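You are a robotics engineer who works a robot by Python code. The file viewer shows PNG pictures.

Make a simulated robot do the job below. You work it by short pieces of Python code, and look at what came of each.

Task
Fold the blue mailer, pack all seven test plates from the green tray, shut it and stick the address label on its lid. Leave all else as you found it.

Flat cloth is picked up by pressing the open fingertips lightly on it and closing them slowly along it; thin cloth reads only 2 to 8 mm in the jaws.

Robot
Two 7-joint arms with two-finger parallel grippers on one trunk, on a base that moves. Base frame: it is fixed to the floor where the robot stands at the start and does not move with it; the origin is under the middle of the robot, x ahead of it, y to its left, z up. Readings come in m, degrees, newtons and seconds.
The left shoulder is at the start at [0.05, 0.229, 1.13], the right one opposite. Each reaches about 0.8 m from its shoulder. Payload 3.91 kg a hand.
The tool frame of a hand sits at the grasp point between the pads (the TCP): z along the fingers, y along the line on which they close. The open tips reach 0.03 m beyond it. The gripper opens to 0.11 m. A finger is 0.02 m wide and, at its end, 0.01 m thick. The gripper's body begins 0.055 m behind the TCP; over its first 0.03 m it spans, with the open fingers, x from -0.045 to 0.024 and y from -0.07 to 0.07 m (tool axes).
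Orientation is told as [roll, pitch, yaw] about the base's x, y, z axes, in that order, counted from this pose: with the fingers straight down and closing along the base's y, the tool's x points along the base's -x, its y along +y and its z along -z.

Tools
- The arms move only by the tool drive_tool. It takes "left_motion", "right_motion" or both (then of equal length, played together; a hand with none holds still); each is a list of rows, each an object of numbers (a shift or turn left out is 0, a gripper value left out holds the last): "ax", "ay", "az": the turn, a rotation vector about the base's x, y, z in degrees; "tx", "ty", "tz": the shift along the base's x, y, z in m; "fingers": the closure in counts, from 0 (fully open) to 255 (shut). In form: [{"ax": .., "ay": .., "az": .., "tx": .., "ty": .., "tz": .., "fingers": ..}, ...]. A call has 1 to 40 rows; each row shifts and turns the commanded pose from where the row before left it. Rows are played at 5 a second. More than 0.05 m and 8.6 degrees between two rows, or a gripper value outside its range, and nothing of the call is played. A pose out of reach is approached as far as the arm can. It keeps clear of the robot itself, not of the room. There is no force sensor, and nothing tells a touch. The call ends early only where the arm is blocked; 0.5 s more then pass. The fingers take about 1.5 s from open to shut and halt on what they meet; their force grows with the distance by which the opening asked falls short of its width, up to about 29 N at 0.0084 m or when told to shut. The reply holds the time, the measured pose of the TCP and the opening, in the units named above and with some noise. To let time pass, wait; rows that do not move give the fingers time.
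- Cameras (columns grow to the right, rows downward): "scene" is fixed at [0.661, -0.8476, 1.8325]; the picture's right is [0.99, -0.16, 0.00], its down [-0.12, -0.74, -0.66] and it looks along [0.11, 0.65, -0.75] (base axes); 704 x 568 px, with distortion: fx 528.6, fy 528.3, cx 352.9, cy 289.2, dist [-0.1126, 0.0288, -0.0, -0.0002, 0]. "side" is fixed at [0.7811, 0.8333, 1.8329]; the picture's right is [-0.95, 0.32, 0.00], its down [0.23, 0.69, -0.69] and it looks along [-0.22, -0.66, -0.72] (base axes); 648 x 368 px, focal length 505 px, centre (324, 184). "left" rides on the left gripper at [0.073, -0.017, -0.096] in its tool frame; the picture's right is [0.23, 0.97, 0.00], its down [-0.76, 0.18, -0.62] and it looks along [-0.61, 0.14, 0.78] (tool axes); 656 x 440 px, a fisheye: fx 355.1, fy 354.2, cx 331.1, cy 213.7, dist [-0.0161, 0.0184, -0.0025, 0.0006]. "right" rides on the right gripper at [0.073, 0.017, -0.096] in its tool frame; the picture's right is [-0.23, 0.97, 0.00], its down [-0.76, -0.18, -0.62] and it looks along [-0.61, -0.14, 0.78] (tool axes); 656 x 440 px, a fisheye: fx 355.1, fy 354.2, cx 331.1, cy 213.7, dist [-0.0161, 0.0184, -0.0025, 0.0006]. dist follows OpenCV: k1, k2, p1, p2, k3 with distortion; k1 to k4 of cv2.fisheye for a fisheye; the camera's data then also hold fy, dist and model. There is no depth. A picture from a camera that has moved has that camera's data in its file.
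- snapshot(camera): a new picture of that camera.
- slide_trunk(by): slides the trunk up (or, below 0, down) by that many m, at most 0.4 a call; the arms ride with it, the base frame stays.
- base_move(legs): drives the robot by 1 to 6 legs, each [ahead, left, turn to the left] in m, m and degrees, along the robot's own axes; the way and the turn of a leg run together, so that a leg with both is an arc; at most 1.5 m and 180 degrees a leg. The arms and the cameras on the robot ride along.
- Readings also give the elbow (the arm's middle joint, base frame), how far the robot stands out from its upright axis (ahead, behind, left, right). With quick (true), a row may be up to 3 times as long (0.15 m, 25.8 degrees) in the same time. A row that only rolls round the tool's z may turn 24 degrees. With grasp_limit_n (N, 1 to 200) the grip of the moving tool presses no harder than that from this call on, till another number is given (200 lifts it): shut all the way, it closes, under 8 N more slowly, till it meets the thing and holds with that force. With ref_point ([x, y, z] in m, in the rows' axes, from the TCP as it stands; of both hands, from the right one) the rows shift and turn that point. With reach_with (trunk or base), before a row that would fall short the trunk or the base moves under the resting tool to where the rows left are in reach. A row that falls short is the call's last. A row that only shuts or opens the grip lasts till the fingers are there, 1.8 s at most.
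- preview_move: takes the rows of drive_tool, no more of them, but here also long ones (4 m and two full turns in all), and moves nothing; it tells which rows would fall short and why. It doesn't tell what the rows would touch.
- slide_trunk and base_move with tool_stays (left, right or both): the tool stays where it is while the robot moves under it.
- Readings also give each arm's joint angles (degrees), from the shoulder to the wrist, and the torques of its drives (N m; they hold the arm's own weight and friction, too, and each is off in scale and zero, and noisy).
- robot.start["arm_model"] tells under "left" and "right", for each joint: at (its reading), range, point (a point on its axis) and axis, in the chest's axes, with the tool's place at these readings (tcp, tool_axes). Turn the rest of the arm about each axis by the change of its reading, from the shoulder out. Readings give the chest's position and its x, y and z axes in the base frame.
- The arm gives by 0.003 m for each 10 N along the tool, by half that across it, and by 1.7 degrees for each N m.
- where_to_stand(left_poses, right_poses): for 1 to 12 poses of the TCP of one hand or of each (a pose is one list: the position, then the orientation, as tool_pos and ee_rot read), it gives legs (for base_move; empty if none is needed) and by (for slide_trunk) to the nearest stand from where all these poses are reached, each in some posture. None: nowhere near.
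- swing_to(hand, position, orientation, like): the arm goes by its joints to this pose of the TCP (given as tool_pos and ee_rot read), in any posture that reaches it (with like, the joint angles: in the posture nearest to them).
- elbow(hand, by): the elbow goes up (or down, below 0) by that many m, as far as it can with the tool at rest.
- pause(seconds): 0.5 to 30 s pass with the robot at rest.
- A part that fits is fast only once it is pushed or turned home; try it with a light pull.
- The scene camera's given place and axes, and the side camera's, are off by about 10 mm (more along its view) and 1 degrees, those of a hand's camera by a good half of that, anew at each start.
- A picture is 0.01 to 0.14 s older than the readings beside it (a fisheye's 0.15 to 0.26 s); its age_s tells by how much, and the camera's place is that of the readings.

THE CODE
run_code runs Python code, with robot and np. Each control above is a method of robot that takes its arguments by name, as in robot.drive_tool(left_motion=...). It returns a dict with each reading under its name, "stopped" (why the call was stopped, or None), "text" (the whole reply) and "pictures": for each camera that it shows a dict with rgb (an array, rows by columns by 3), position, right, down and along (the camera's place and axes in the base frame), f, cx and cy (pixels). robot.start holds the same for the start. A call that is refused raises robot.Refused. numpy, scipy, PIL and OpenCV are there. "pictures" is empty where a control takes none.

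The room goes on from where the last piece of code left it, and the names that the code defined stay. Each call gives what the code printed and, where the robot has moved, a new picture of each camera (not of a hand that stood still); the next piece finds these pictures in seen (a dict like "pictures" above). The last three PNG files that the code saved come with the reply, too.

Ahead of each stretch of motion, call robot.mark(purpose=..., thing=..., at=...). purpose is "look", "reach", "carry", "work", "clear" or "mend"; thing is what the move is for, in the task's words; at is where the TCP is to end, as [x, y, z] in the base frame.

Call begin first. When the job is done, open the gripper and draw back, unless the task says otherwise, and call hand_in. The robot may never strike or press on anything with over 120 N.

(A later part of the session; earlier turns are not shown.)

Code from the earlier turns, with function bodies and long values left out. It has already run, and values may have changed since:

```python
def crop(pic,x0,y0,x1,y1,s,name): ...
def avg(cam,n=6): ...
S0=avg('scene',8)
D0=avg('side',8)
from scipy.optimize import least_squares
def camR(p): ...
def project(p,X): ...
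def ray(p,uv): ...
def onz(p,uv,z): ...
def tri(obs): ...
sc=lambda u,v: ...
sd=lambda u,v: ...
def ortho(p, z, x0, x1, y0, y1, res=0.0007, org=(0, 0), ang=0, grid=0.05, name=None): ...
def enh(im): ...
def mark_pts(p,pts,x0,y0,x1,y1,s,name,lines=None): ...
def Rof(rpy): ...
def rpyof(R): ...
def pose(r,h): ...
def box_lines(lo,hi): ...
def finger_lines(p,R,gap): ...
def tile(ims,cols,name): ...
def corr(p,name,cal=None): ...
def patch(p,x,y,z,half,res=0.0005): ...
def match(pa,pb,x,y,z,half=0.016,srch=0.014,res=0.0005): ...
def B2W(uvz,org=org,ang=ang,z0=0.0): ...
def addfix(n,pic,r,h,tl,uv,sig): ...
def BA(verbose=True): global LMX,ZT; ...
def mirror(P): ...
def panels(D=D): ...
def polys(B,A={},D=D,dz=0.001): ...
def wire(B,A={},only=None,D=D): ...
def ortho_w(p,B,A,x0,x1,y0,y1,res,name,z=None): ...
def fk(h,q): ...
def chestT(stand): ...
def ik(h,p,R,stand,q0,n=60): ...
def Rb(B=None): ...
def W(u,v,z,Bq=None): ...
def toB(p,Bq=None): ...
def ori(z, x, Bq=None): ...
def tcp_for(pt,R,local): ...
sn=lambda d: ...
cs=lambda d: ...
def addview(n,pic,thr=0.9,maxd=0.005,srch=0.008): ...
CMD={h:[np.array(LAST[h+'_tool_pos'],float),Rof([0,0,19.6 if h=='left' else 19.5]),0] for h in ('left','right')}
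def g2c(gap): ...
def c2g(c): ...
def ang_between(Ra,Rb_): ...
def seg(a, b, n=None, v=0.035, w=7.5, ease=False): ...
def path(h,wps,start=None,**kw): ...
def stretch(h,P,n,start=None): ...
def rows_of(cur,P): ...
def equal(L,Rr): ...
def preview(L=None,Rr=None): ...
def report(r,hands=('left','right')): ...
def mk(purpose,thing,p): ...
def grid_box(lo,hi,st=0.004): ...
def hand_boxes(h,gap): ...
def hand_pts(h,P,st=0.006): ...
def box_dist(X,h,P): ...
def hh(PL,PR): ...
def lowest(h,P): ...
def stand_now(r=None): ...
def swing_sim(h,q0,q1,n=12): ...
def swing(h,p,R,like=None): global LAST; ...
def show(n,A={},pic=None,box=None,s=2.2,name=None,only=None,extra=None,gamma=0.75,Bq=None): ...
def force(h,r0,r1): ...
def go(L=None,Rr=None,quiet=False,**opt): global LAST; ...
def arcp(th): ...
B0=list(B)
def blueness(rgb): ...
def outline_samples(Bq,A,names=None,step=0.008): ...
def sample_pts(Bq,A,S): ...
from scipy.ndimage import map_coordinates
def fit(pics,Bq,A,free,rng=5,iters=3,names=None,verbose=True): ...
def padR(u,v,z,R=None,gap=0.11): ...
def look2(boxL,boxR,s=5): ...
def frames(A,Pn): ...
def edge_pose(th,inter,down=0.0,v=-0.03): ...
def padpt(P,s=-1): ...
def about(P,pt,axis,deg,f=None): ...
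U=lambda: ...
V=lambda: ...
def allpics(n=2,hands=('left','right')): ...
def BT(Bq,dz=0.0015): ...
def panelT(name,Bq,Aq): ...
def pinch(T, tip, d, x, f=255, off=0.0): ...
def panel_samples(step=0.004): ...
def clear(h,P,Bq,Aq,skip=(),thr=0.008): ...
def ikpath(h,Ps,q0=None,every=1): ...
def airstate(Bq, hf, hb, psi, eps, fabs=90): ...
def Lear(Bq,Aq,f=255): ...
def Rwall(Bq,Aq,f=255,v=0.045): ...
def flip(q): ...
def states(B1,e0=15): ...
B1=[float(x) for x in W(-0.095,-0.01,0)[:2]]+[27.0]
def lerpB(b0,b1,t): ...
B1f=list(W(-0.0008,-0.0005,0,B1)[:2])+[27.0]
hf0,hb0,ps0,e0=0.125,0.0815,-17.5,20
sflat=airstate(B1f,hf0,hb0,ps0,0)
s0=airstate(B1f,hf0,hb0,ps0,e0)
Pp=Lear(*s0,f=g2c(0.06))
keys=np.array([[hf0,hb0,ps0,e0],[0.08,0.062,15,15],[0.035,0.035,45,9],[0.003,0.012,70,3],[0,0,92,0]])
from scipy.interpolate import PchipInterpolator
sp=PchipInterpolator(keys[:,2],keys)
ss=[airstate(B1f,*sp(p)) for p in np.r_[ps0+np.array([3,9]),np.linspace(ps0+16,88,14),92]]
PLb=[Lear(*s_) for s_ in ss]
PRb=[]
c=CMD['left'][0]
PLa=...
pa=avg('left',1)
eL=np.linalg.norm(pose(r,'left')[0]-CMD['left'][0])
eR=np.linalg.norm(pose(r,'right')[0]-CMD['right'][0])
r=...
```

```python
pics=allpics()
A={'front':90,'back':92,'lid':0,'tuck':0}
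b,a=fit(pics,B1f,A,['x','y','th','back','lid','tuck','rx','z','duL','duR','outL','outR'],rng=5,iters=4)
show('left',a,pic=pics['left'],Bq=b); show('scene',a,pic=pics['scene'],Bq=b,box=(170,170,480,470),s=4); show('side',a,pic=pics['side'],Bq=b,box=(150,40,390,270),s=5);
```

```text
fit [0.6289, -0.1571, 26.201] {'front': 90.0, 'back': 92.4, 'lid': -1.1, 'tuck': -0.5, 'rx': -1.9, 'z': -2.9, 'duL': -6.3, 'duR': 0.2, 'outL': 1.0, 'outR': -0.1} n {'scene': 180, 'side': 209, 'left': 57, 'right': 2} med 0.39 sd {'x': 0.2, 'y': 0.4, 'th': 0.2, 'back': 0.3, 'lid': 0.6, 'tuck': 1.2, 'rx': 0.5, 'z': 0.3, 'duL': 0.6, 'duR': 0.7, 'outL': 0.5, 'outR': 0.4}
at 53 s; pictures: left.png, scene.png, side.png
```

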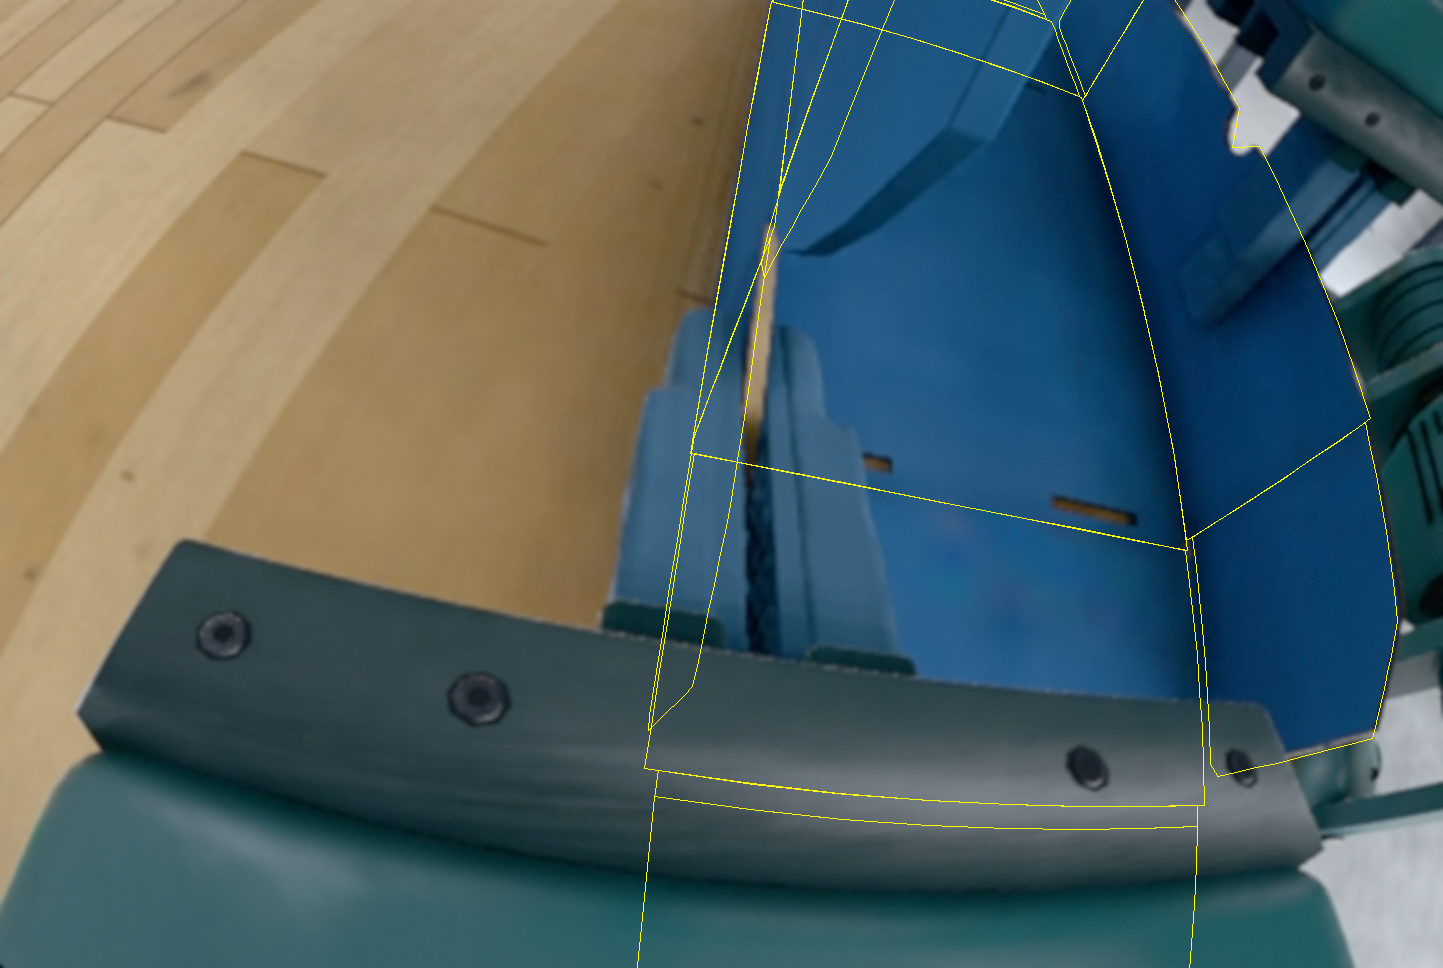

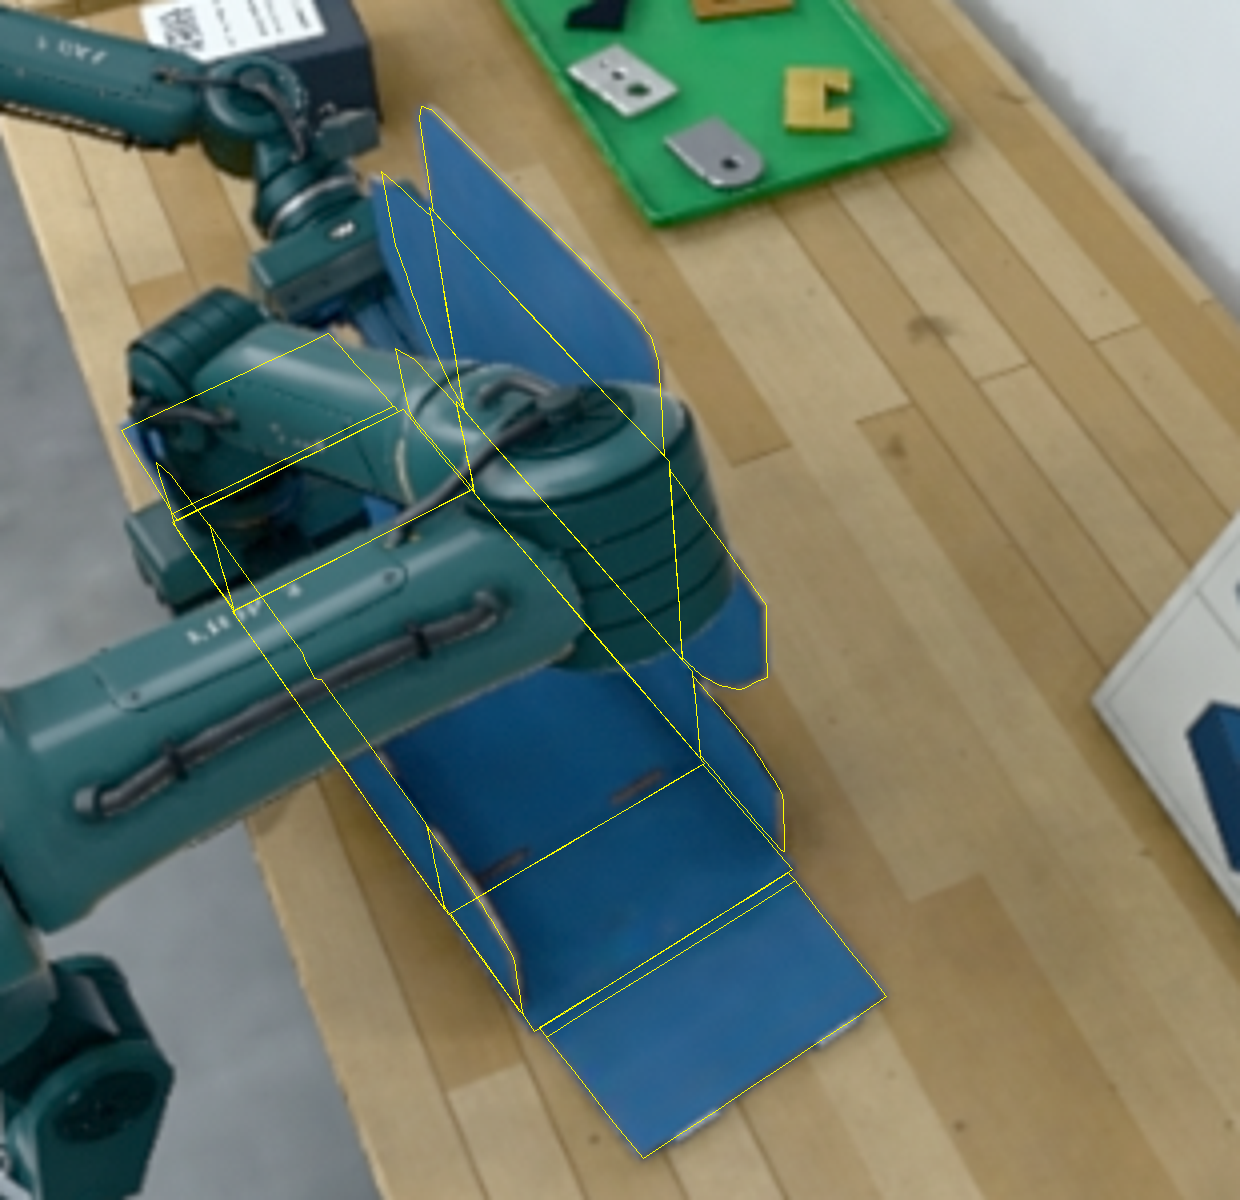

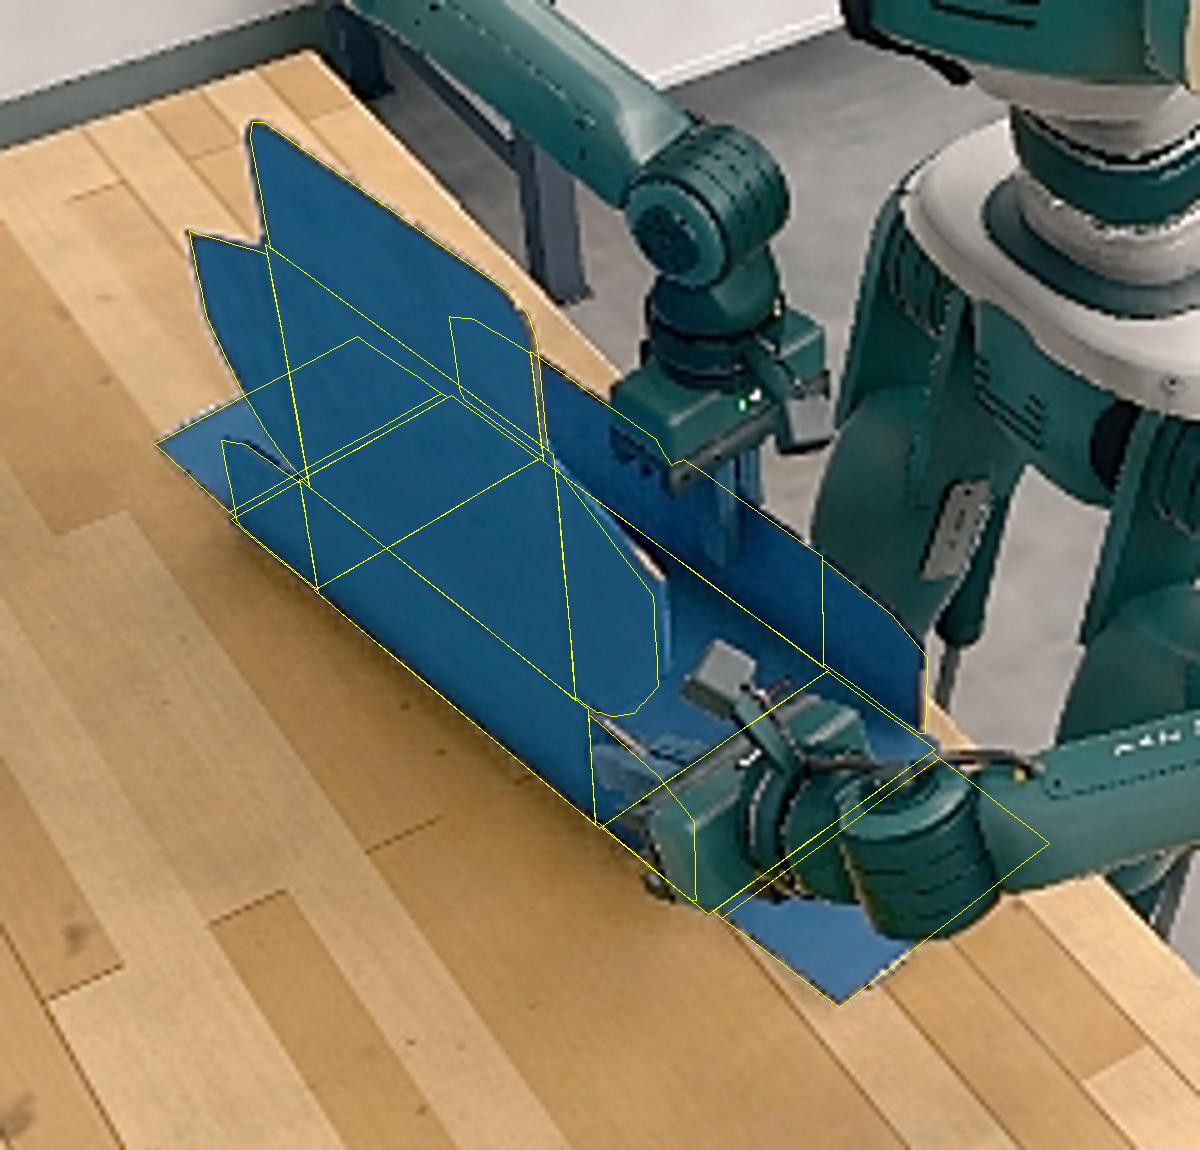

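```python
B=[float(B1f[0]),float(B1f[1]),26.8]; A={'front':90,'back':92}
def Rfe(Bq,Aq,f=255): return pinch(panelT('feR',Bq,Aq),(-0.0795-0.036,-0.158),(1,0,0),(0,1,0),f)
fo=g2c(0.04)
P=Rfe(B,A,fo)
PR=[[CMD['right'][0],CMD['right'][1],fo]]+seg([CMD['right'][0],CMD['right'][1],fo],P,n=7,ease=True)
tw=[Rfe(B,dict(A,feR=e)) for e in np.linspace(0,124,9)]
print(ikpath('right',tw)); print([clear('right',p,B,dict(A,feR=e),skip=('feR',)) for p,e in zip(tw,np.linspace(0,124,9))])
mk('reach','blue mailer right front ear',P[0]); r=go(Rr=PR)
pics=allpics()
b,a=fit(pics,B,A,['x','y','th','front','back'],rng=5,iters=4)
show('left',a,pic=pics['left'],Bq=b); show('right',a,pic=pics['right'],Bq=b);
```

```text
[([84, 46, -109, 130, -108, 75, -10], np.float64(0.0)), ([79, 46, -103, 128, -109, 78, -28], np.float64(0.0)), ([78, 45, -101, 125, -108, 79, -45], np.float64(0.0)), ([78, 43, -101, 123, -108, 79, -60], np.float64(0.0)), ([79, 40, -101, 122, -107, 79, -75], np.float64(0.0)), ([80, 38, -102, 120, -106, 79, -90], np.float64(0.0)), ([81, 36, -103, 120, -106, 78, -104], np.float64(0.0)), ([82, 34, -104, 119, -105, 77, -117], np.float64(0.0)), ([84, 31, -106, 120, -105, 76, -130], np.float64(0.0))]
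[[], [], [], [], [], [], [], [], []]
t 55.6
 left  tcpB [0.0763 0.1559 0.0692] err(mm) [-0.3  0.2  0.5] rot [-0.1  0.2  0.1] gap 0.0023 q [34, 61, -59, 97, -45, 46, -92] tq [7.19, 7.38, 6.13, 2.73, 0.35, 0.19, -0.18]
 right tcpB [-0.0818 -0.1586  0.0661] err(mm) [-2.3 -0.6 -1.4] rot [ 0.1 -0.2  0.2] gap 0.0405 q [100, 40, -127, 130, -105, 62, -6] tq [11.64, -0.9, 4.25, 0.66, 0.03, 0.15, 0.02]
fit [0.6271, -0.1565, 26.3069] {'front': 81.6, 'back': 91.3} n {'scene': 209, 'side': 195, 'left': 59, 'right': 28} med 0.41 sd {'x': 0.1, 'y': 0.2, 'th': 0.2, 'front': 0.3, 'back': 0.1}
at 56 s; pictures: scene, right, side, left.png, right.png
```

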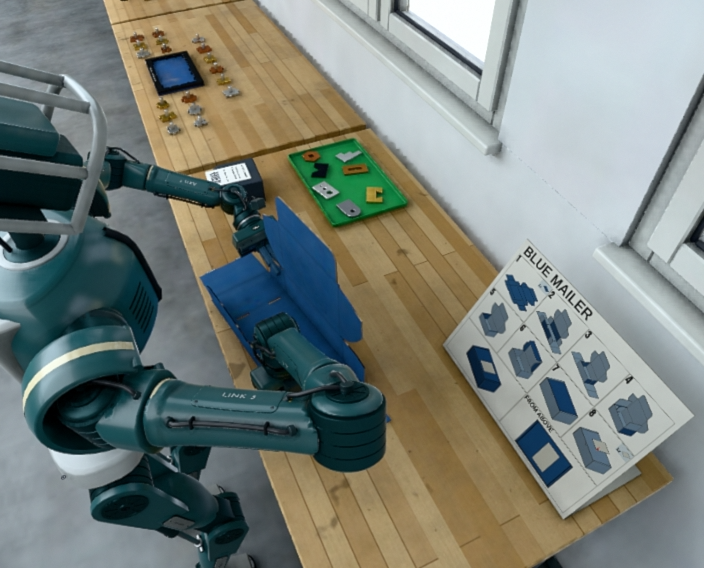

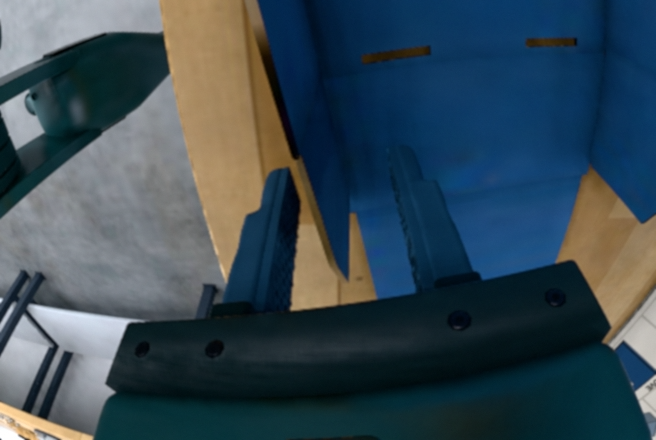

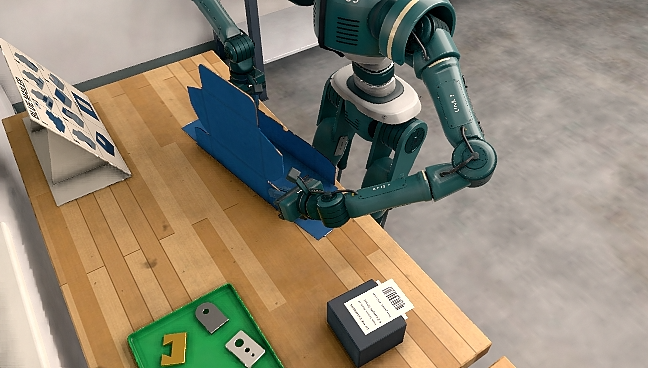

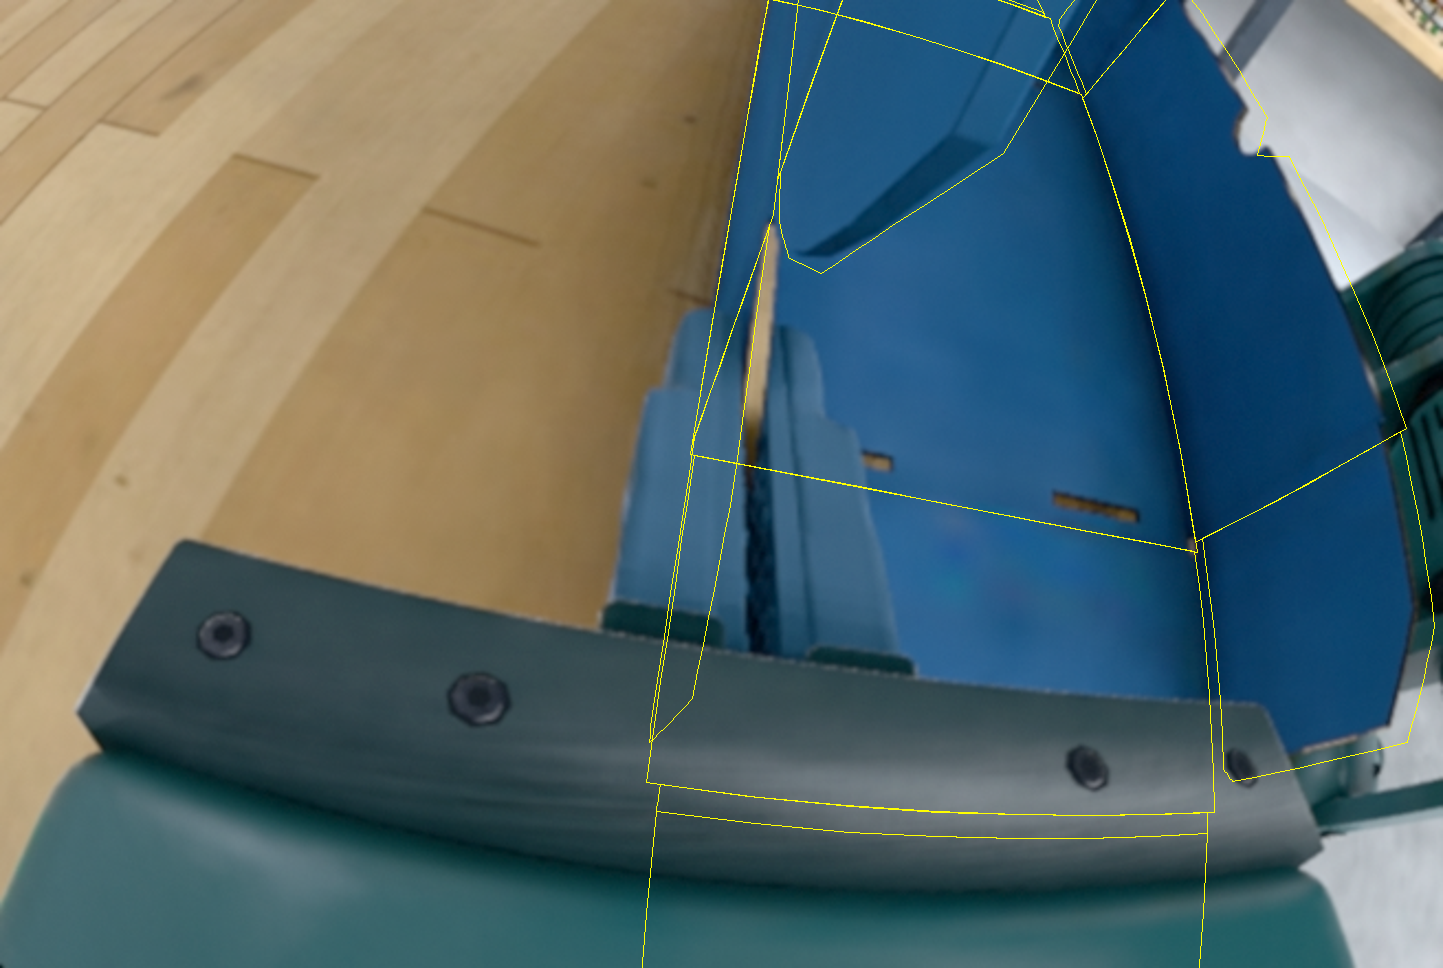

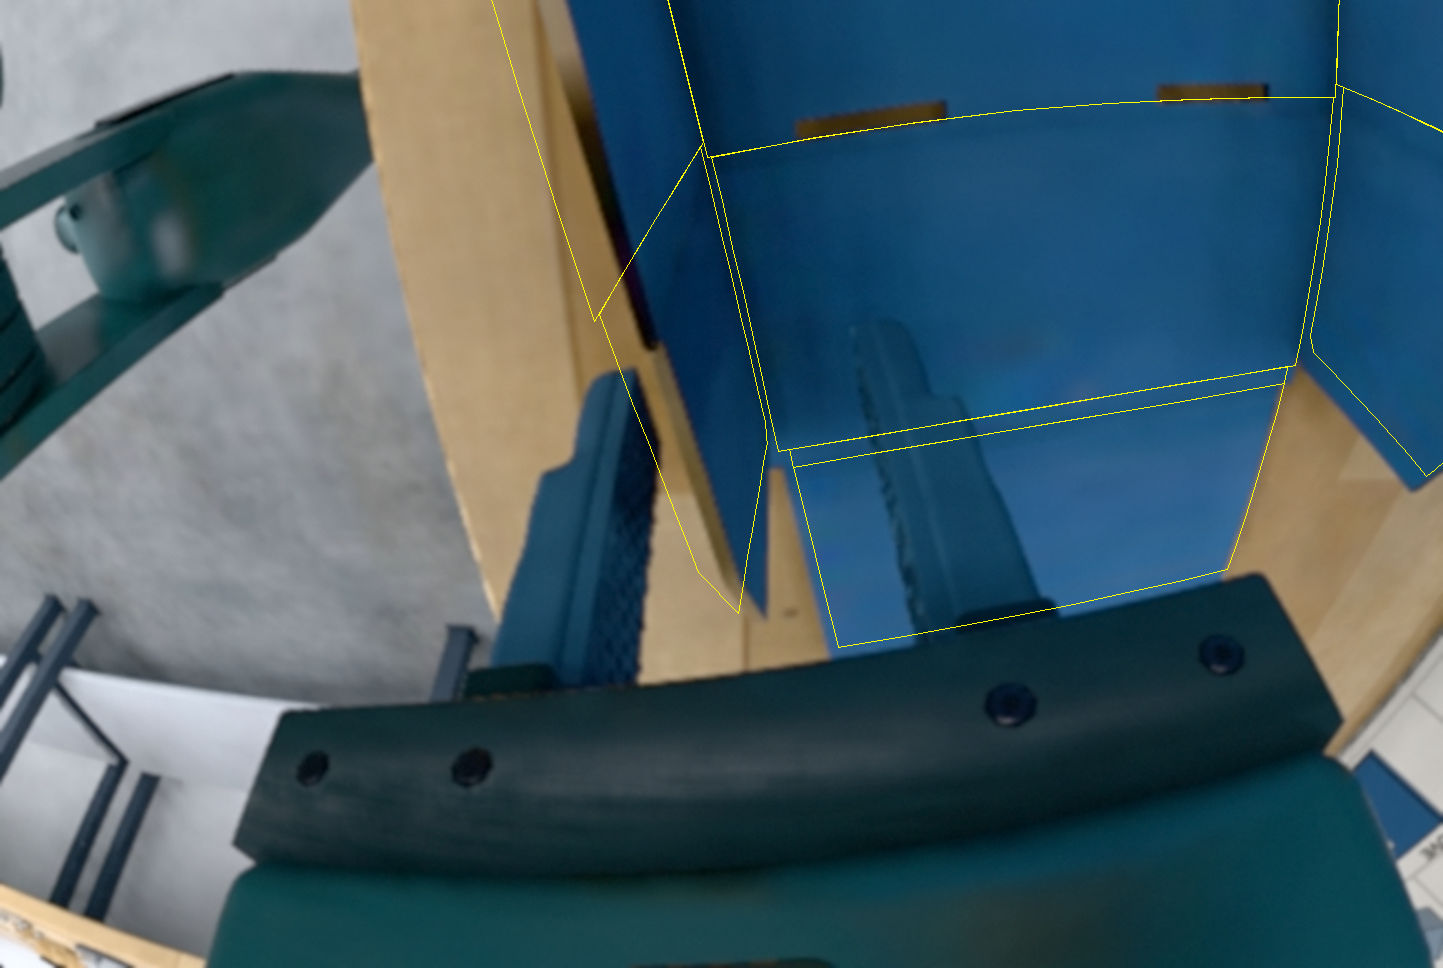

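```python
HT=0.0014
PN=panels()
def inpoly(P,Q):
    P=np.asarray(P); x,y=Q[:,0],Q[:,1]; ins=np.zeros(len(Q),bool)
    for i in range(len(P)):
        (x0,y0),(x1,y1)=P[i],P[(i+1)%len(P)]
        if y0!=y1: ins^=((y0>y)!=(y1>y))&(x<(x1-x0)*(y-y0)/(y1-y0)+x0)
    return ins
def allT(Bq,Aq):
    M=BT(Bq); return {n:M@T for n,T in frames(Aq,PN).items()}
def hits(TT,c,X):
    # smallest ray parameter (1 at X) at which the ray from c meets a panel
    best=np.full(len(X),np.inf)
    for n,T in TT.items():
        o=(c-T[:3,3])@T[:3,:3]; d=(X-c)@T[:3,:3]; t=-o[2]/np.where(np.abs(d[:,2])<1e-9,1e-9,d[:,2])
        ok=(t>0)&inpoly(PN[n][3],o[:2]+t[:,None]*d[:,:2]); best=np.where(ok,np.minimum(best,t),best)
    return best
def mk_samples(step=0.006):
    S={}
    for n,(_,_,_,P) in PN.items():
        P=np.array(P); out=[]
        for i in range(len(P)):
            a,b=P[i],P[(i+1)%len(P)]; l=np.linalg.norm(b-a)
            if l<0.018: continue
            t=(b-a)/l; m=np.array([-t[1],t[0]])
            if inpoly(P,((a+b)/2+m*0.001)[None])[0]: m=-m
            for s_ in np.linspace(0,1,int(l/step)+3)[1:-1]: out.append(np.r_[a+(b-a)*s_,t,m])
        if out: S[n]=np.array(out)
    return S
SM=mk_samples()
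def face_pts(TT,c):
    X=[];Tn=[];Mo=[];nm=[]
    for n,S in SM.items():
        T=TT[n]; sg=np.sign((c-T[:3,3])@T[:3,2])
        X.append(S[:,:2]@T[:3,:2].T+T[:3,3]+sg*HT*T[:3,2]); Tn.append(S[:,2:4]@T[:3,:2].T); Mo.append(S[:,4:6]@T[:3,:2].T); nm+= [n]*len(S)
    return np.concatenate(X),np.concatenate(Tn),np.concatenate(Mo),nm
def fit(pics,Bq,A,free,rng=5,iters=3,verbose=True,prior=0.03,dbg=False):
    global FOBS
    Bq=list(Bq); A=dict(A)
    def unpack(x):
        b=list(Bq); a=dict(A)
        for f,v in zip(free,x):
            if f in('x','y','th'): b[('x','y','th').index(f)]+=v*(0.001 if f!='th' else 0.3)
            else: a[f]=a.get(f,0)+v
        return b,a
    BL={n:blueness(p['rgb']) for n,p in pics.items()}; Q={n:corr(p,n.split('_')[0]) for n,p in pics.items()}
    for it in range(iters):
        TT=allT(Bq,A); O={}
        for n,q in Q.items():
            c=q['position']; X,T,Mo,nm=face_pts(TT,c); dist=np.linalg.norm(X-c,axis=1)
            uv=project(q,X); t2=project(q,X+0.002*T)-uv; t2/=np.linalg.norm(t2,axis=1)[:,None]+1e-9; nn=np.stack([-t2[:,1],t2[:,0]],1)
            m2=project(q,X+0.004*Mo)-uv; sg=(m2*nn).sum(1); nn*=np.sign(sg)[:,None]
            hand=n[:4] in('left','righ'); k=3.5 if hand else 1; rr=max(1.5*k,rng*k/(it+1))+2; ss=np.arange(-rr,rr+.01,0.25)
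            vis=(hits(TT,c,X)>1-0.006/dist)&(((X-c)@q['along'])/dist>0.2)
            vis&=~np.isfinite(hits(TT,c,c+ray(q,uv+nn*(2.5*k**0.7))))
            vis&=np.isfinite(hits(TT,c,c+ray(q,uv-nn*(2.0*k**0.7))))
            G=uv[:,None,:]+ss[None,:,None]*nn[:,None,:]; Vv=map_coordinates(BL[n],[G[...,1],G[...,0]],order=1,cval=np.nan); os_=[]
            for j in np.where(vis)[0]:
                v=Vv[j]
                if np.isnan(v).any(): continue
                hi=v[:4].mean(); lo=v.min()
                if hi<0.17 or lo>0.05: continue
                th=min(0.62*lo+0.38*hi,0.5*hi); z=np.where(v<th)[0]
                if len(z)==0 or z[0]<4: continue
                os_.append((j,uv[j]+nn[j]*(ss[z[0]]-0.125),nn[j]))
            if os_: O[n]=(np.array([o[0] for o in os_]),np.array([o[1] for o in os_]),np.array([o[2] for o in os_]),(np.minimum(1,dist[[o[0] for o in os_]]/0.5)*0.9 if hand else 1.0))
        def res(x):
            TT=allT(*unpack(x)); out=[x*prior]
            for n,(j,u,nn,wg) in O.items():
                X=face_pts(TT,Q[n]['position'])[0][j]; out.append(((project(Q[n],X)-u)*nn).sum(1)*wg)
            return np.concatenate(out)
        s=least_squares(res,np.zeros(len(free)),loss='cauchy',f_scale=0.7 if it else 1.5,max_nfev=25); Bq,A=unpack(s.x)
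    FOBS=O
    if verbose:
        sd=np.sqrt(np.diag(np.linalg.inv(s.jac.T@s.jac+1e-9*np.eye(len(free)))))*0.6
        print('fit',np.round(Bq,4).tolist(),{k:round(float(v),1) for k,v in A.items()},'n',{n:len(o[0]) for n,o in O.items()},'med',np.median(np.abs(s.fun)).round(2),'sd',dict(zip(free,sd.round(1).tolist())))
    return [float(b) for b in Bq],{k:float(v) for k,v in A.items()}
def show(n,A={},pic=None,box=None,s=2.2,name=None,extra=None,gamma=0.7,Bq=None,hidden=False,save=True):
    pic=corr(pic or seen[n],n); H,Wd=pic['rgb'].shape[:2]; box=box or (0,0,Wd,H); c=pic['position']
    q=dict(pic); q['rgb']=(255*(pic['rgb']/255.)**gamma).astype(np.uint8); L2=[]
    Ls=[]
    if A is not None:
        TT=allT(Bq or B,A)
        for m,(_,_,_,P) in PN.items():
            T=TT[m]; sg=np.sign((c-T[:3,3])@T[:3,2]); P=np.array(P)
            E=np.concatenate([np.linspace(P[i],P[(i+1)%len(P)],max(2,int(np.linalg.norm(P[i]-P[(i+1)%len(P)])/0.004))) for i in range(len(P))])
            X=E@T[:3,:2].T+T[:3,3]+sg*HT*T[:3,2]
            Ls.append((X,hidden|(hits(TT,c,X)>1-0.007/np.linalg.norm(X-c,axis=1))))
    for l in (extra or []): Ls.append((l,np.ones(len(l),bool)))
    for l,vis in Ls:
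        ok=vis&(((l-c)@pic['along'])/np.linalg.norm(l-c,axis=1)>0.15); idx=np.where(ok)[0]
        for part in np.split(idx,np.where(np.diff(idx)>1)[0]+1):
            if len(part)>1: L2.append(l[part])
    return mark_pts(q,None,*box,s,(name or n+'.png') if save else None,L2)
fit({'scene':S0,'side':D0},B0,{},['x','y','th','z'])
b,a=fit(pics,B,dict(A,front=86),['x','y','th','front','back','lid','rx','z'],rng=4,iters=4)
show('left',a,pic=pics['left'],Bq=b); show('right',a,pic=pics['right'],Bq=b); show('scene',a,pic=pics['scene'],Bq=b,box=(170,170,420,470),s=4);
```

```text
fit [0.6903, -0.1137, 24.1047] {'z': -1.0} n {'scene': 378, 'side': 376} med 0.21 sd {'x': 0.1, 'y': 0.1, 'th': 0.1, 'z': 0.1}
fit [0.6272, -0.1575, 26.1101] {'front': 86.3, 'back': 91.5, 'lid': -0.8, 'rx': -0.6, 'z': -1.4} n {'scene': 268, 'side': 295, 'left': 96, 'right': 65} med 0.37 sd {'x': 0.2, 'y': 0.3, 'th': 0.1, 'front': 0.2, 'back': 0.3, 'lid': 0.5, 'rx': 0.2, 'z': 0.2}
at 56 s; pictures: left.png, right.png, scene.png
```

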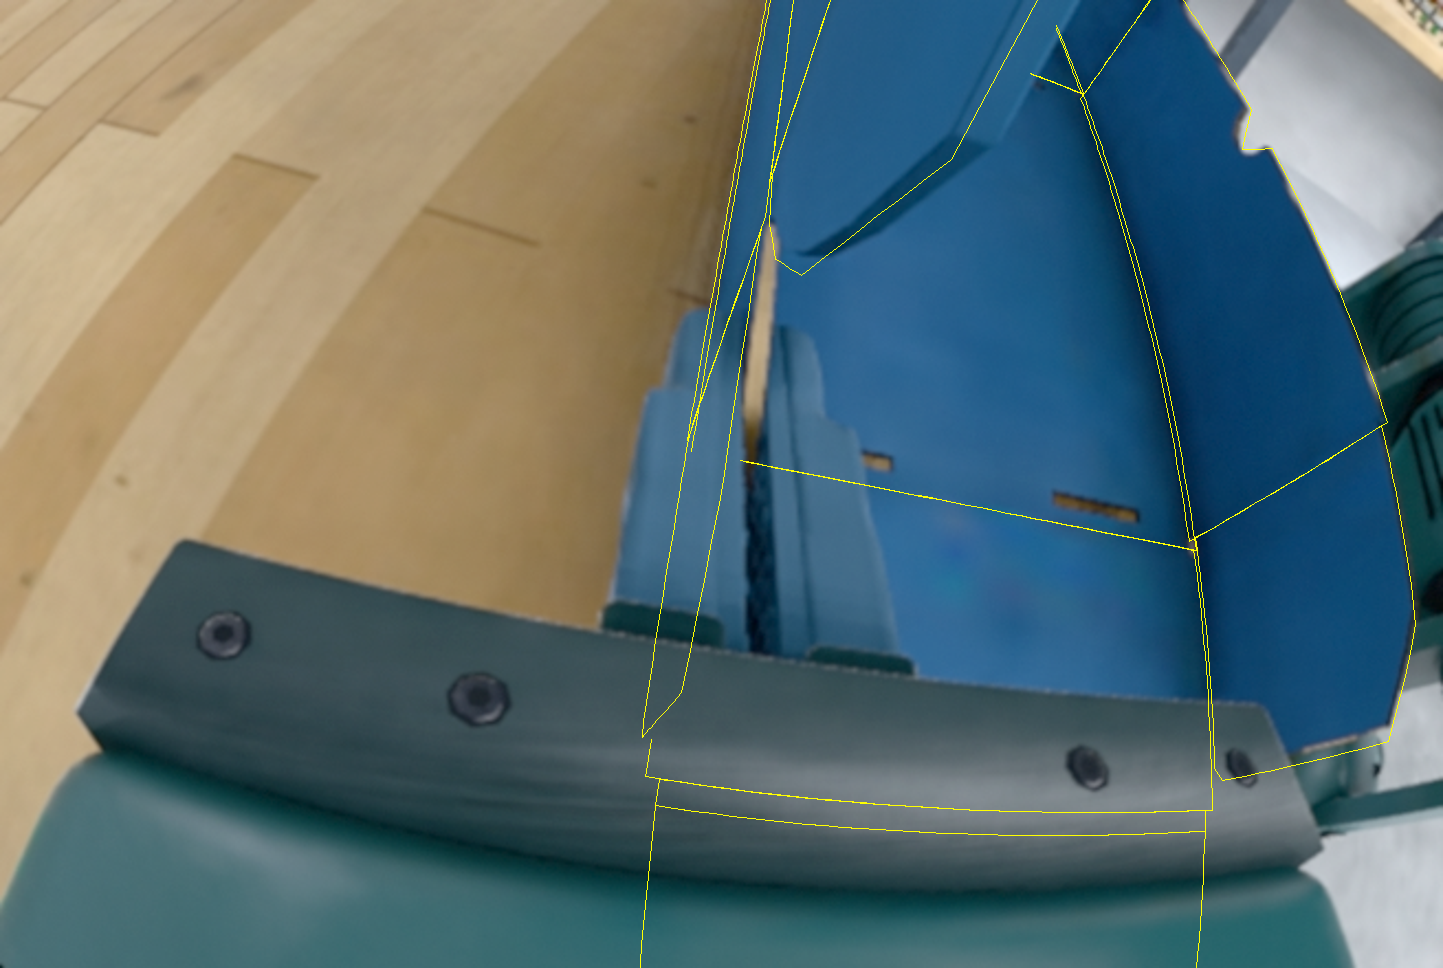

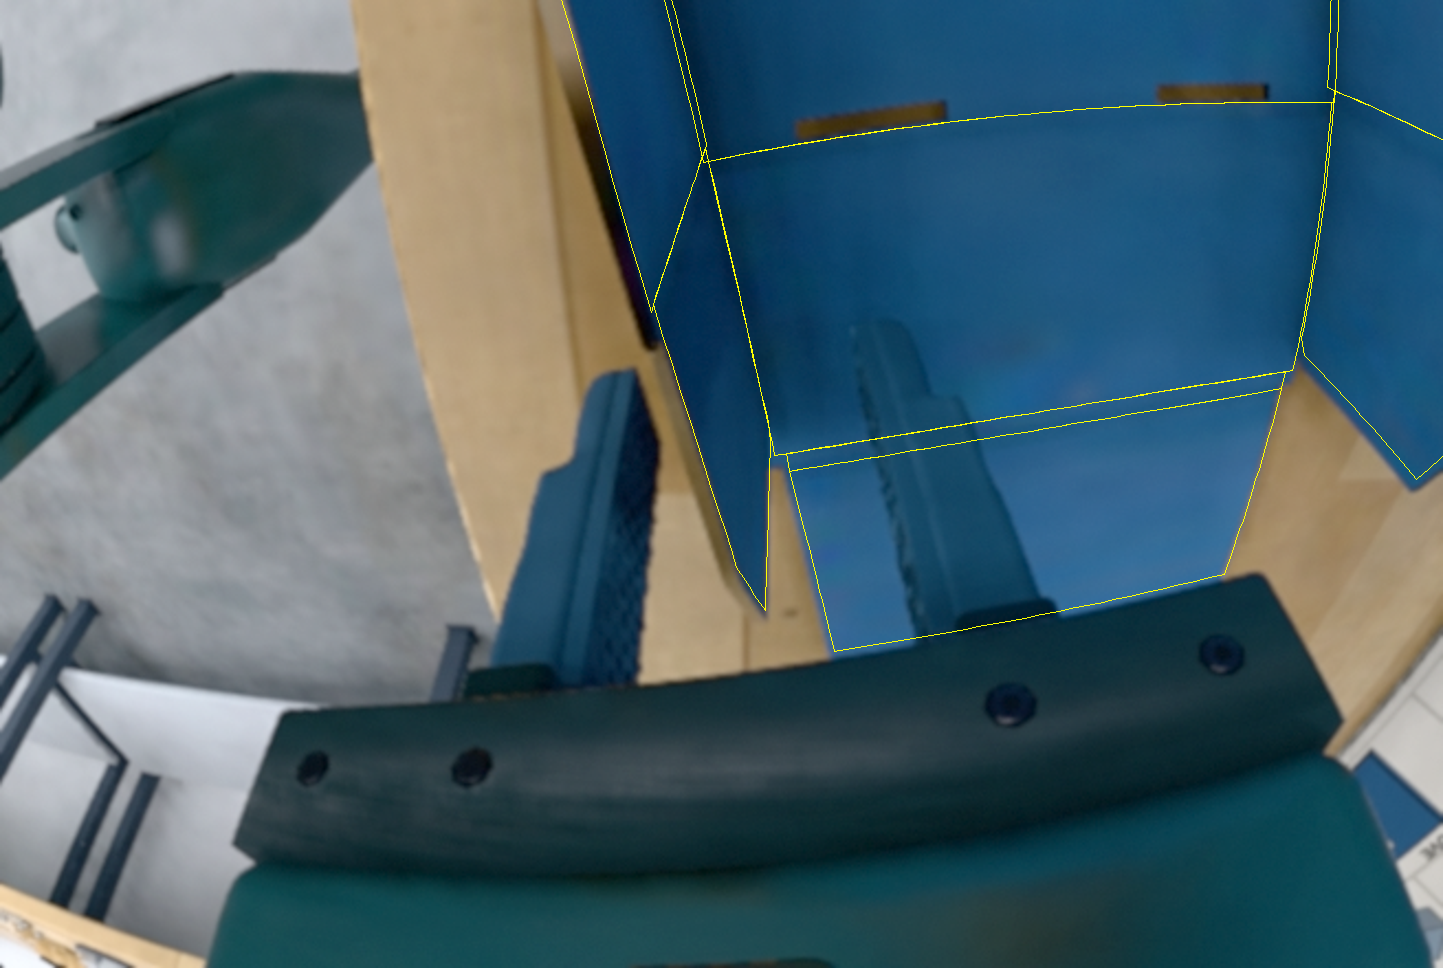

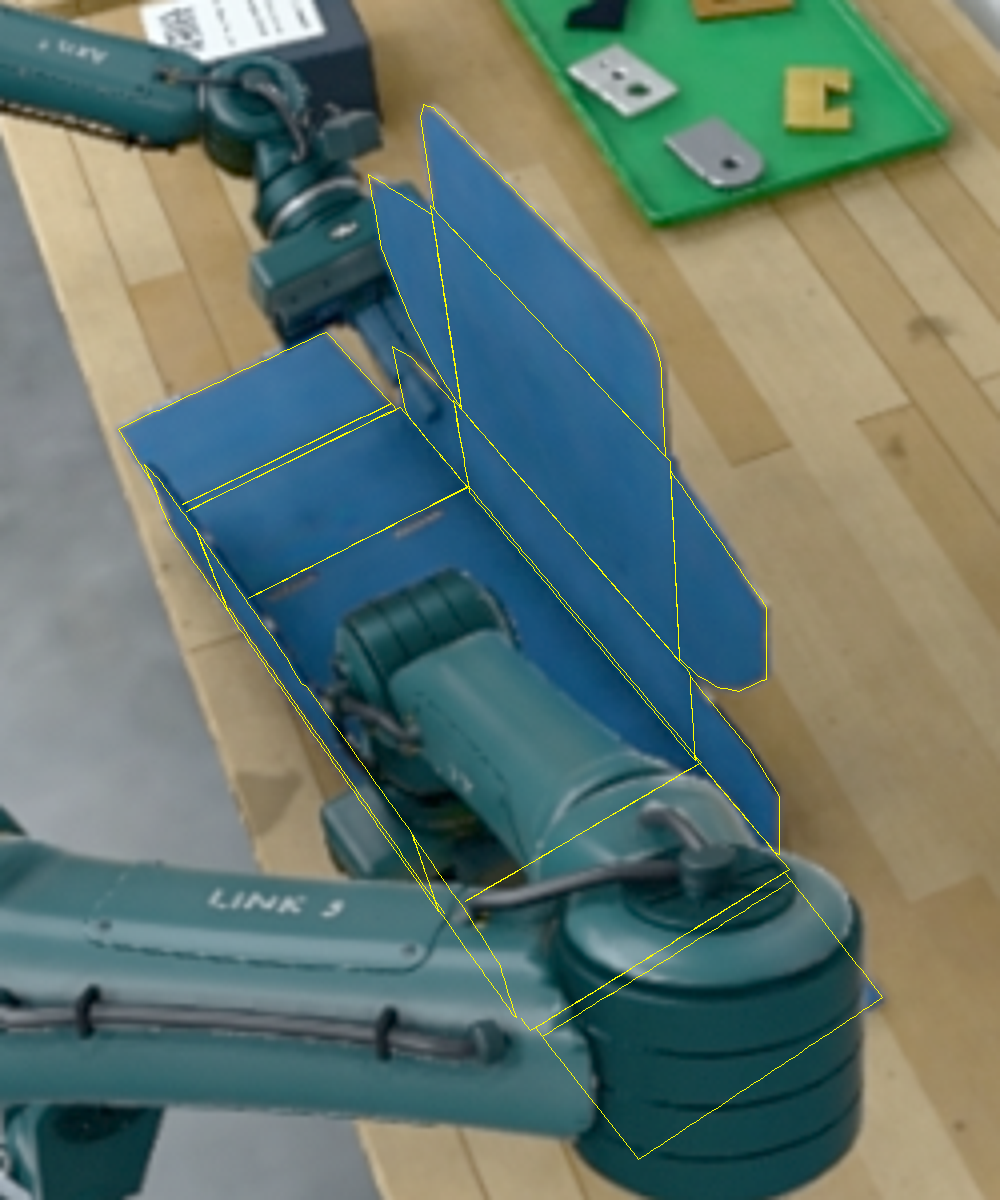

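```python
B=[float(x) for x in W(0,-0.0018,0,b)[:2]]+[b[2]]; A={'front':87,'back':92}
def Rfe(Bq,Aq,f=255): return pinch(panelT('feR',Bq,Aq),(-0.0795-0.036,-0.158),(1,0,0),(0,1,0),f)
P=Rfe(B,A,g2c(0.02))
mk('reach','blue mailer right front ear',P[0]); r=go(Rr=[P,Rfe(B,A)],quiet=True); print(r['right_finger_gap'])
es=np.r_[4,11,np.arange(19,124,8),128,130]
PR=[Rfe(B,dict(A,feR=e)) for e in es]
mk('work','blue mailer right front ear',PR[-1][0]); r=go(Rr=PR)
PR=[Rfe(B,dict(A,feR=e)) for e in (125,117,109,101,93,87)]+[Rfe(B,dict(A,feR=86),g2c(0.035))]
r=go(Rr=PR)
```

```text
0.0025
t 61.4
 left  tcpB [0.0769 0.1609 0.0691] err(mm) [-0.4  0.5  0.4] rot [-0.1  0.3  0.3] gap 0.0023 q [36, 61, -61, 97, -44, 46, -93] tq [7.41, 7.4, 5.87, 2.78, 0.17, 0.02, -0.16]
 right tcpB [-0.0511 -0.0924  0.0678] err(mm) [ 0.5 -1.8 -1.3] rot [-0.2 -0.2 -0.3] gap 0.0025 q [103, 22, -128, 124, -101, 57, -125] tq [12.45, 0.06, 5.44, -0.41, -0.22, -0.29, -0.06]
t 63.4
 left  tcpB [0.077  0.1606 0.0692] err(mm) [-0.3  0.3  0.5] rot [-0.1  0.2  0.1] gap 0.0023 q [36, 62, -61, 97, -44, 46, -92] tq [7.58, 7.34, 5.73, 2.47, 0.11, 0.02, -0.12]
 right tcpB [-0.0426 -0.1214  0.0705] err(mm) [-0.4 -1.6  0.9] rot [0.1 0.2 0.2] gap 0.0353 q [102, 30, -127, 124, -101, 59, -88] tq [12.85, -0.79, 4.5, -0.13, 0.02, 0.06, -0.09]
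at 63 s; pictures: scene, right, side
```

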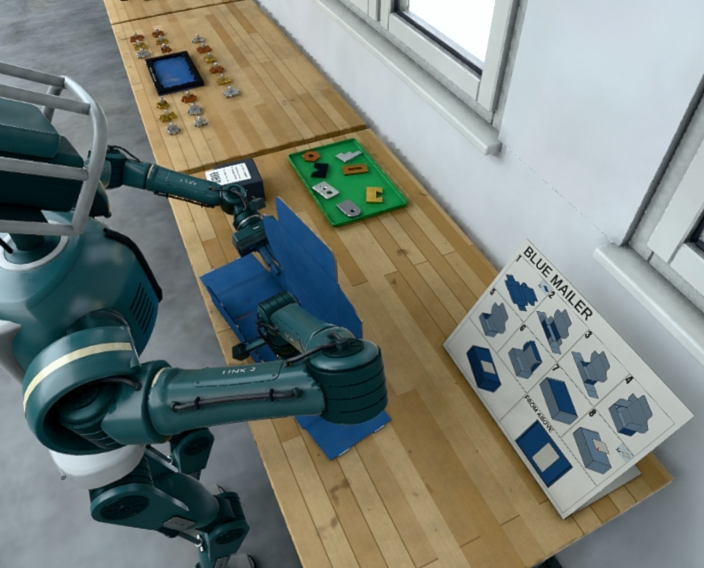

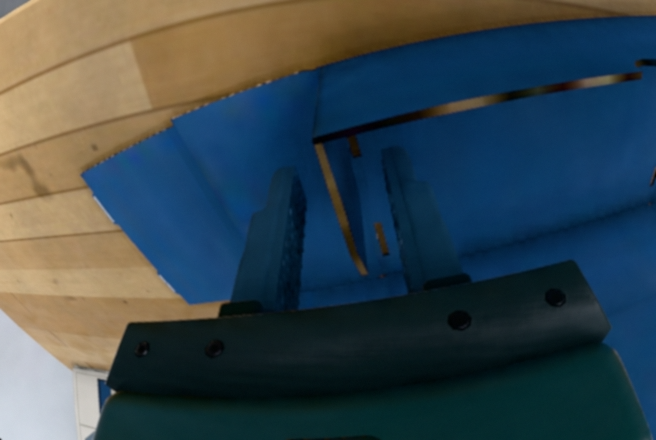

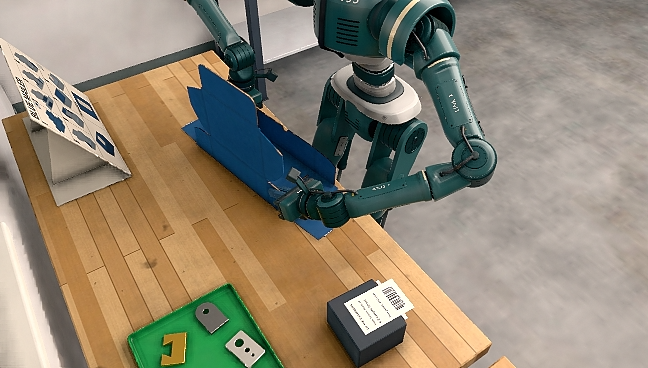

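```python
A={'front':87,'back':88,'feR':86}
def Bear(side,Bq,Aq,g,d,z,f=255):
    s=1 if side=='L' else -1
    return pinch(panelT('be'+side,Bq,Aq),(0.0795+z,s*(0.117+d)),(-sn(g),-s*cs(g),0),(1,0,0),f)
def mind(h,P,Bq,Aq,skip=()):
    c=clear(h,P,Bq,Aq,skip,thr=0.03); c=[x for x in c if not(x.split('/')[0] in('back',) and x.split('/')[1][0]=='f')]
    return min(c,key=lambda x:float(x.split(':')[1])) if c else 'ok'
for g,d,z in ((42,0.04,0.055),(46,0.04,0.052),(46,0.047,0.048),(50,0.045,0.05),(55,0.045,0.045)):
    print(g,d,z,[mind('right',Bear('R',B,dict(A,beR=e),g,d,z),B,dict(A,beR=e),('beR',)) for e in (0,15,30,50,70,90,110,130)])
print(ikpath('right',[Bear('R',B,dict(A,beR=e),46,0.047,0.048) for e in (0,15,30,50,70,90,110,130)]))
print(ikpath('left',[Bear('L',B,dict(A,beL=e),46,0.047,0.048) for e in (0,15,30,50,70,90,110,130)]))
```

```text
42 0.04 0.055 ['duR/cam:-1', 'duR/cam:0', 'duR/cam:5', 'duR/cam:23', 'feR/body:19', 'feR/motor:5', 'feR/body:19', 'lid/body:19']
46 0.04 0.052 ['duR/cam:-2', 'duR/cam:-8', 'duR/cam:-4', 'duR/cam:14', 'feR/f-:20', 'feR/motor:8', 'feR/body:21', 'lid/body:15']
46 0.047 0.048 ['duR/cam:-2', 'duR/cam:-5', 'duR/cam:-1', 'duR/cam:20', 'feR/f-:15', 'feR/motor:4', 'feR/body:17', 'lid/body:21']
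50 0.045 0.05 ['duR/cam:-3', 'duR/cam:-13', 'duR/cam:-6', 'duR/cam:10', 'feR/f-:18', 'feR/motor:12', 'feR/body:24', 'lid/body:15']
55 0.045 0.045 ['duR/cam:-3', 'duR/cam:-19', 'duR/cam:-10', 'duR/cam:0', 'duR/cam:16', 'feR/f+:14', 'feR/f+:26', 'lid/body:9']
[([74, 50, -96, 86, -53, 56, -79], np.float64(0.0)), ([68, 57, -90, 100, -67, 44, -57], np.float64(0.0)), ([64, 62, -88, 112, -91, 34, -26], np.float64(0.0)), ([49, 62, -77, 124, -133, 41, 24], np.float64(0.0)), ([37, 52, -68, 131, -159, 64, 52], np.float64(0.0)), ([65, 40, -101, 131, -163, 84, 93], np.float64(0.0107)), ([82, 21, -115, 123, -148, 96, 125], np.float64(0.0)), ([87, 7, -117, 110, -129, 100, 143], np.float64(0.0))]
[([52, 64, -72, 102, -69, 53, -64], np.float64(0.0)), ([49, 70, -73, 113, -83, 39, -40], np.float64(0.0)), ([44, 72, -72, 124, -113, 33, -2], np.float64(0.0)), ([25, 66, -56, 134, -150, 50, 38], np.float64(0.0)), ([29, 54, -66, 139, -163, 74, 65], np.float64(0.054)), ([71, 38, -109, 135, -163, 95, 111], np.float64(0.0)), ([83, 20, -118, 125, -141, 102, 139], np.float64(0.0)), ([87, 9, -118, 111, -121, 103, 154], np.float64(0.0))]
at 63 s; pictures: none, as the robot has not moved
```

```python
def Rside(s,tilt): # fingers point inward and down; tilt from vertical, camera toward the robot; s=+1 left, -1 right
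    return ori((0,-s*sn(tilt),-cs(tilt)),(-1,0,0))
TIPV=np.array([[x,y,0.03] for x in(-.01,.01) for y in(-.01,.01)])
def push_pose(T,flat,R,side=-1,f=255,gapoff=0.0,tips=TIPV):
    # fingertip corner touches the face (side -1: outer) of panel T at flat point
    n=T[:3,2]*side; X=(T@np.array([flat[0],flat[1],0,1]))[:3]+n*(HT+gapoff)
    Vt=tips@R.T; d=Vt@n; wgt=np.exp(-(d-d.min())/0.002); c=(wgt[:,None]*Vt).sum(0)/wgt.sum(); c=c+n*(d.min()-c@n)
    return [X-c,R,f]
def ear_push(side,e,Aq,gapoff=0.0,r=0.058,z=0.042,tilt=55):
    s=1 if side=='L' else -1; a=dict(Aq); a['be'+side]=e
    return push_pose(panelT('be'+side,B,a),(0.0795+z,s*(0.117+r)),Rside(s,tilt),gapoff=gapoff),a
for e in (0,10,25,45,70,90,110,130):
    P,a=ear_push('R',e,A); print(e,toB(P[0]+P[1][:,2]*0.03).round(3),clear('right',P,B,a,thr=0.012))
Pw=ear_push('R',0,A,gapoff=0.015)[0]; Pw[0]=Pw[0]-V()*0.025
c=CMD['right']
PR=path('right',[(c[0]+[0,0,0.045],None,None,dict(n=2)),(c[0]+Rb()@np.array([0.03,-0.085,0.06]),Rside(-1,22),220,dict(n=4)),(*Pw,dict(n=5))])
for P in PR: print(clear('right',P,B,dict(A,back=92),thr=0.012))
P0=list(CMD['left']); hinge=W(0.0795,0,0.0015)
print('L tip',toB(P0[0]+P0[1][:,2]*0.03))
fis=[95,101,109,117,124,130,133,134]
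PLo=[about(P0,hinge,V(),-(f-92)) for f in fis]
for f,P in zip(fis,PLo): print(f,clear('left',P,B,dict(A,back=f),skip=('beL','back')),clear('right',Pw,B,dict(A,back=f),thr=0.02))
preview(None,PR); preview(PLo,None);
```

```text
0 [ 0.093 -0.176  0.042] ['beR/f+:-1', 'beR/f-:-0', 'beR/w+:-2', 'beR/w-:2']
10 [ 0.083 -0.178  0.039] ['beR/f+:0', 'beR/f-:2', 'beR/w+:-1', 'beR/w-:5']
25 [ 0.068 -0.175  0.037] ['beR/f+:0', 'beR/f-:3', 'beR/w+:4', 'beR/w-:9']
45 [ 0.051 -0.165  0.037] ['beR/f+:1', 'beR/f-:5', 'beR/w+:11']
70 [ 0.036 -0.144  0.037] ['beR/f+:1', 'beR/f-:5']
90 [ 0.023 -0.124  0.037] ['beR/f+:0', 'beR/f-:6']
110 [ 0.017 -0.104  0.037] ['feR/f+:11', 'feR/f-:11', 'feR/w+:6', 'feR/w-:7', 'beR/f+:1', 'beR/f-:5']
130 [ 0.026 -0.086  0.037] ['beR/f+:1', 'beR/f-:4', 'duR/motor:11']
[]
[]
['feR/f+:10']
[]
[]
[]
[]
['duR/body:11']
['beR/f+:7', 'beR/f-:8']
['beR/f+:-3', 'beR/f-:5']
[]
L tip [0.0781 0.133  0.0565]
95 [] []
101 [] []
109 [] []
117 [] []
124 [] []
130 ['inL/body:4', 'table/body:6'] []
133 ['inL/body:0', 'table/body:1'] []
134 ['inL/body:-1', 'table/body:-0'] []
preview 11 rows: right hand would fall short: row 11 (row 11: joint 7 at its end (1 is at the shoulder); short by 0.009 m and 2.0 degrees; another posture of the arm reaches the last pose; with reach_with the robot looks for a place from which the rows are in reach)
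preview 8 rows: every row is in reach
at 63 s; pictures: scene, side
```

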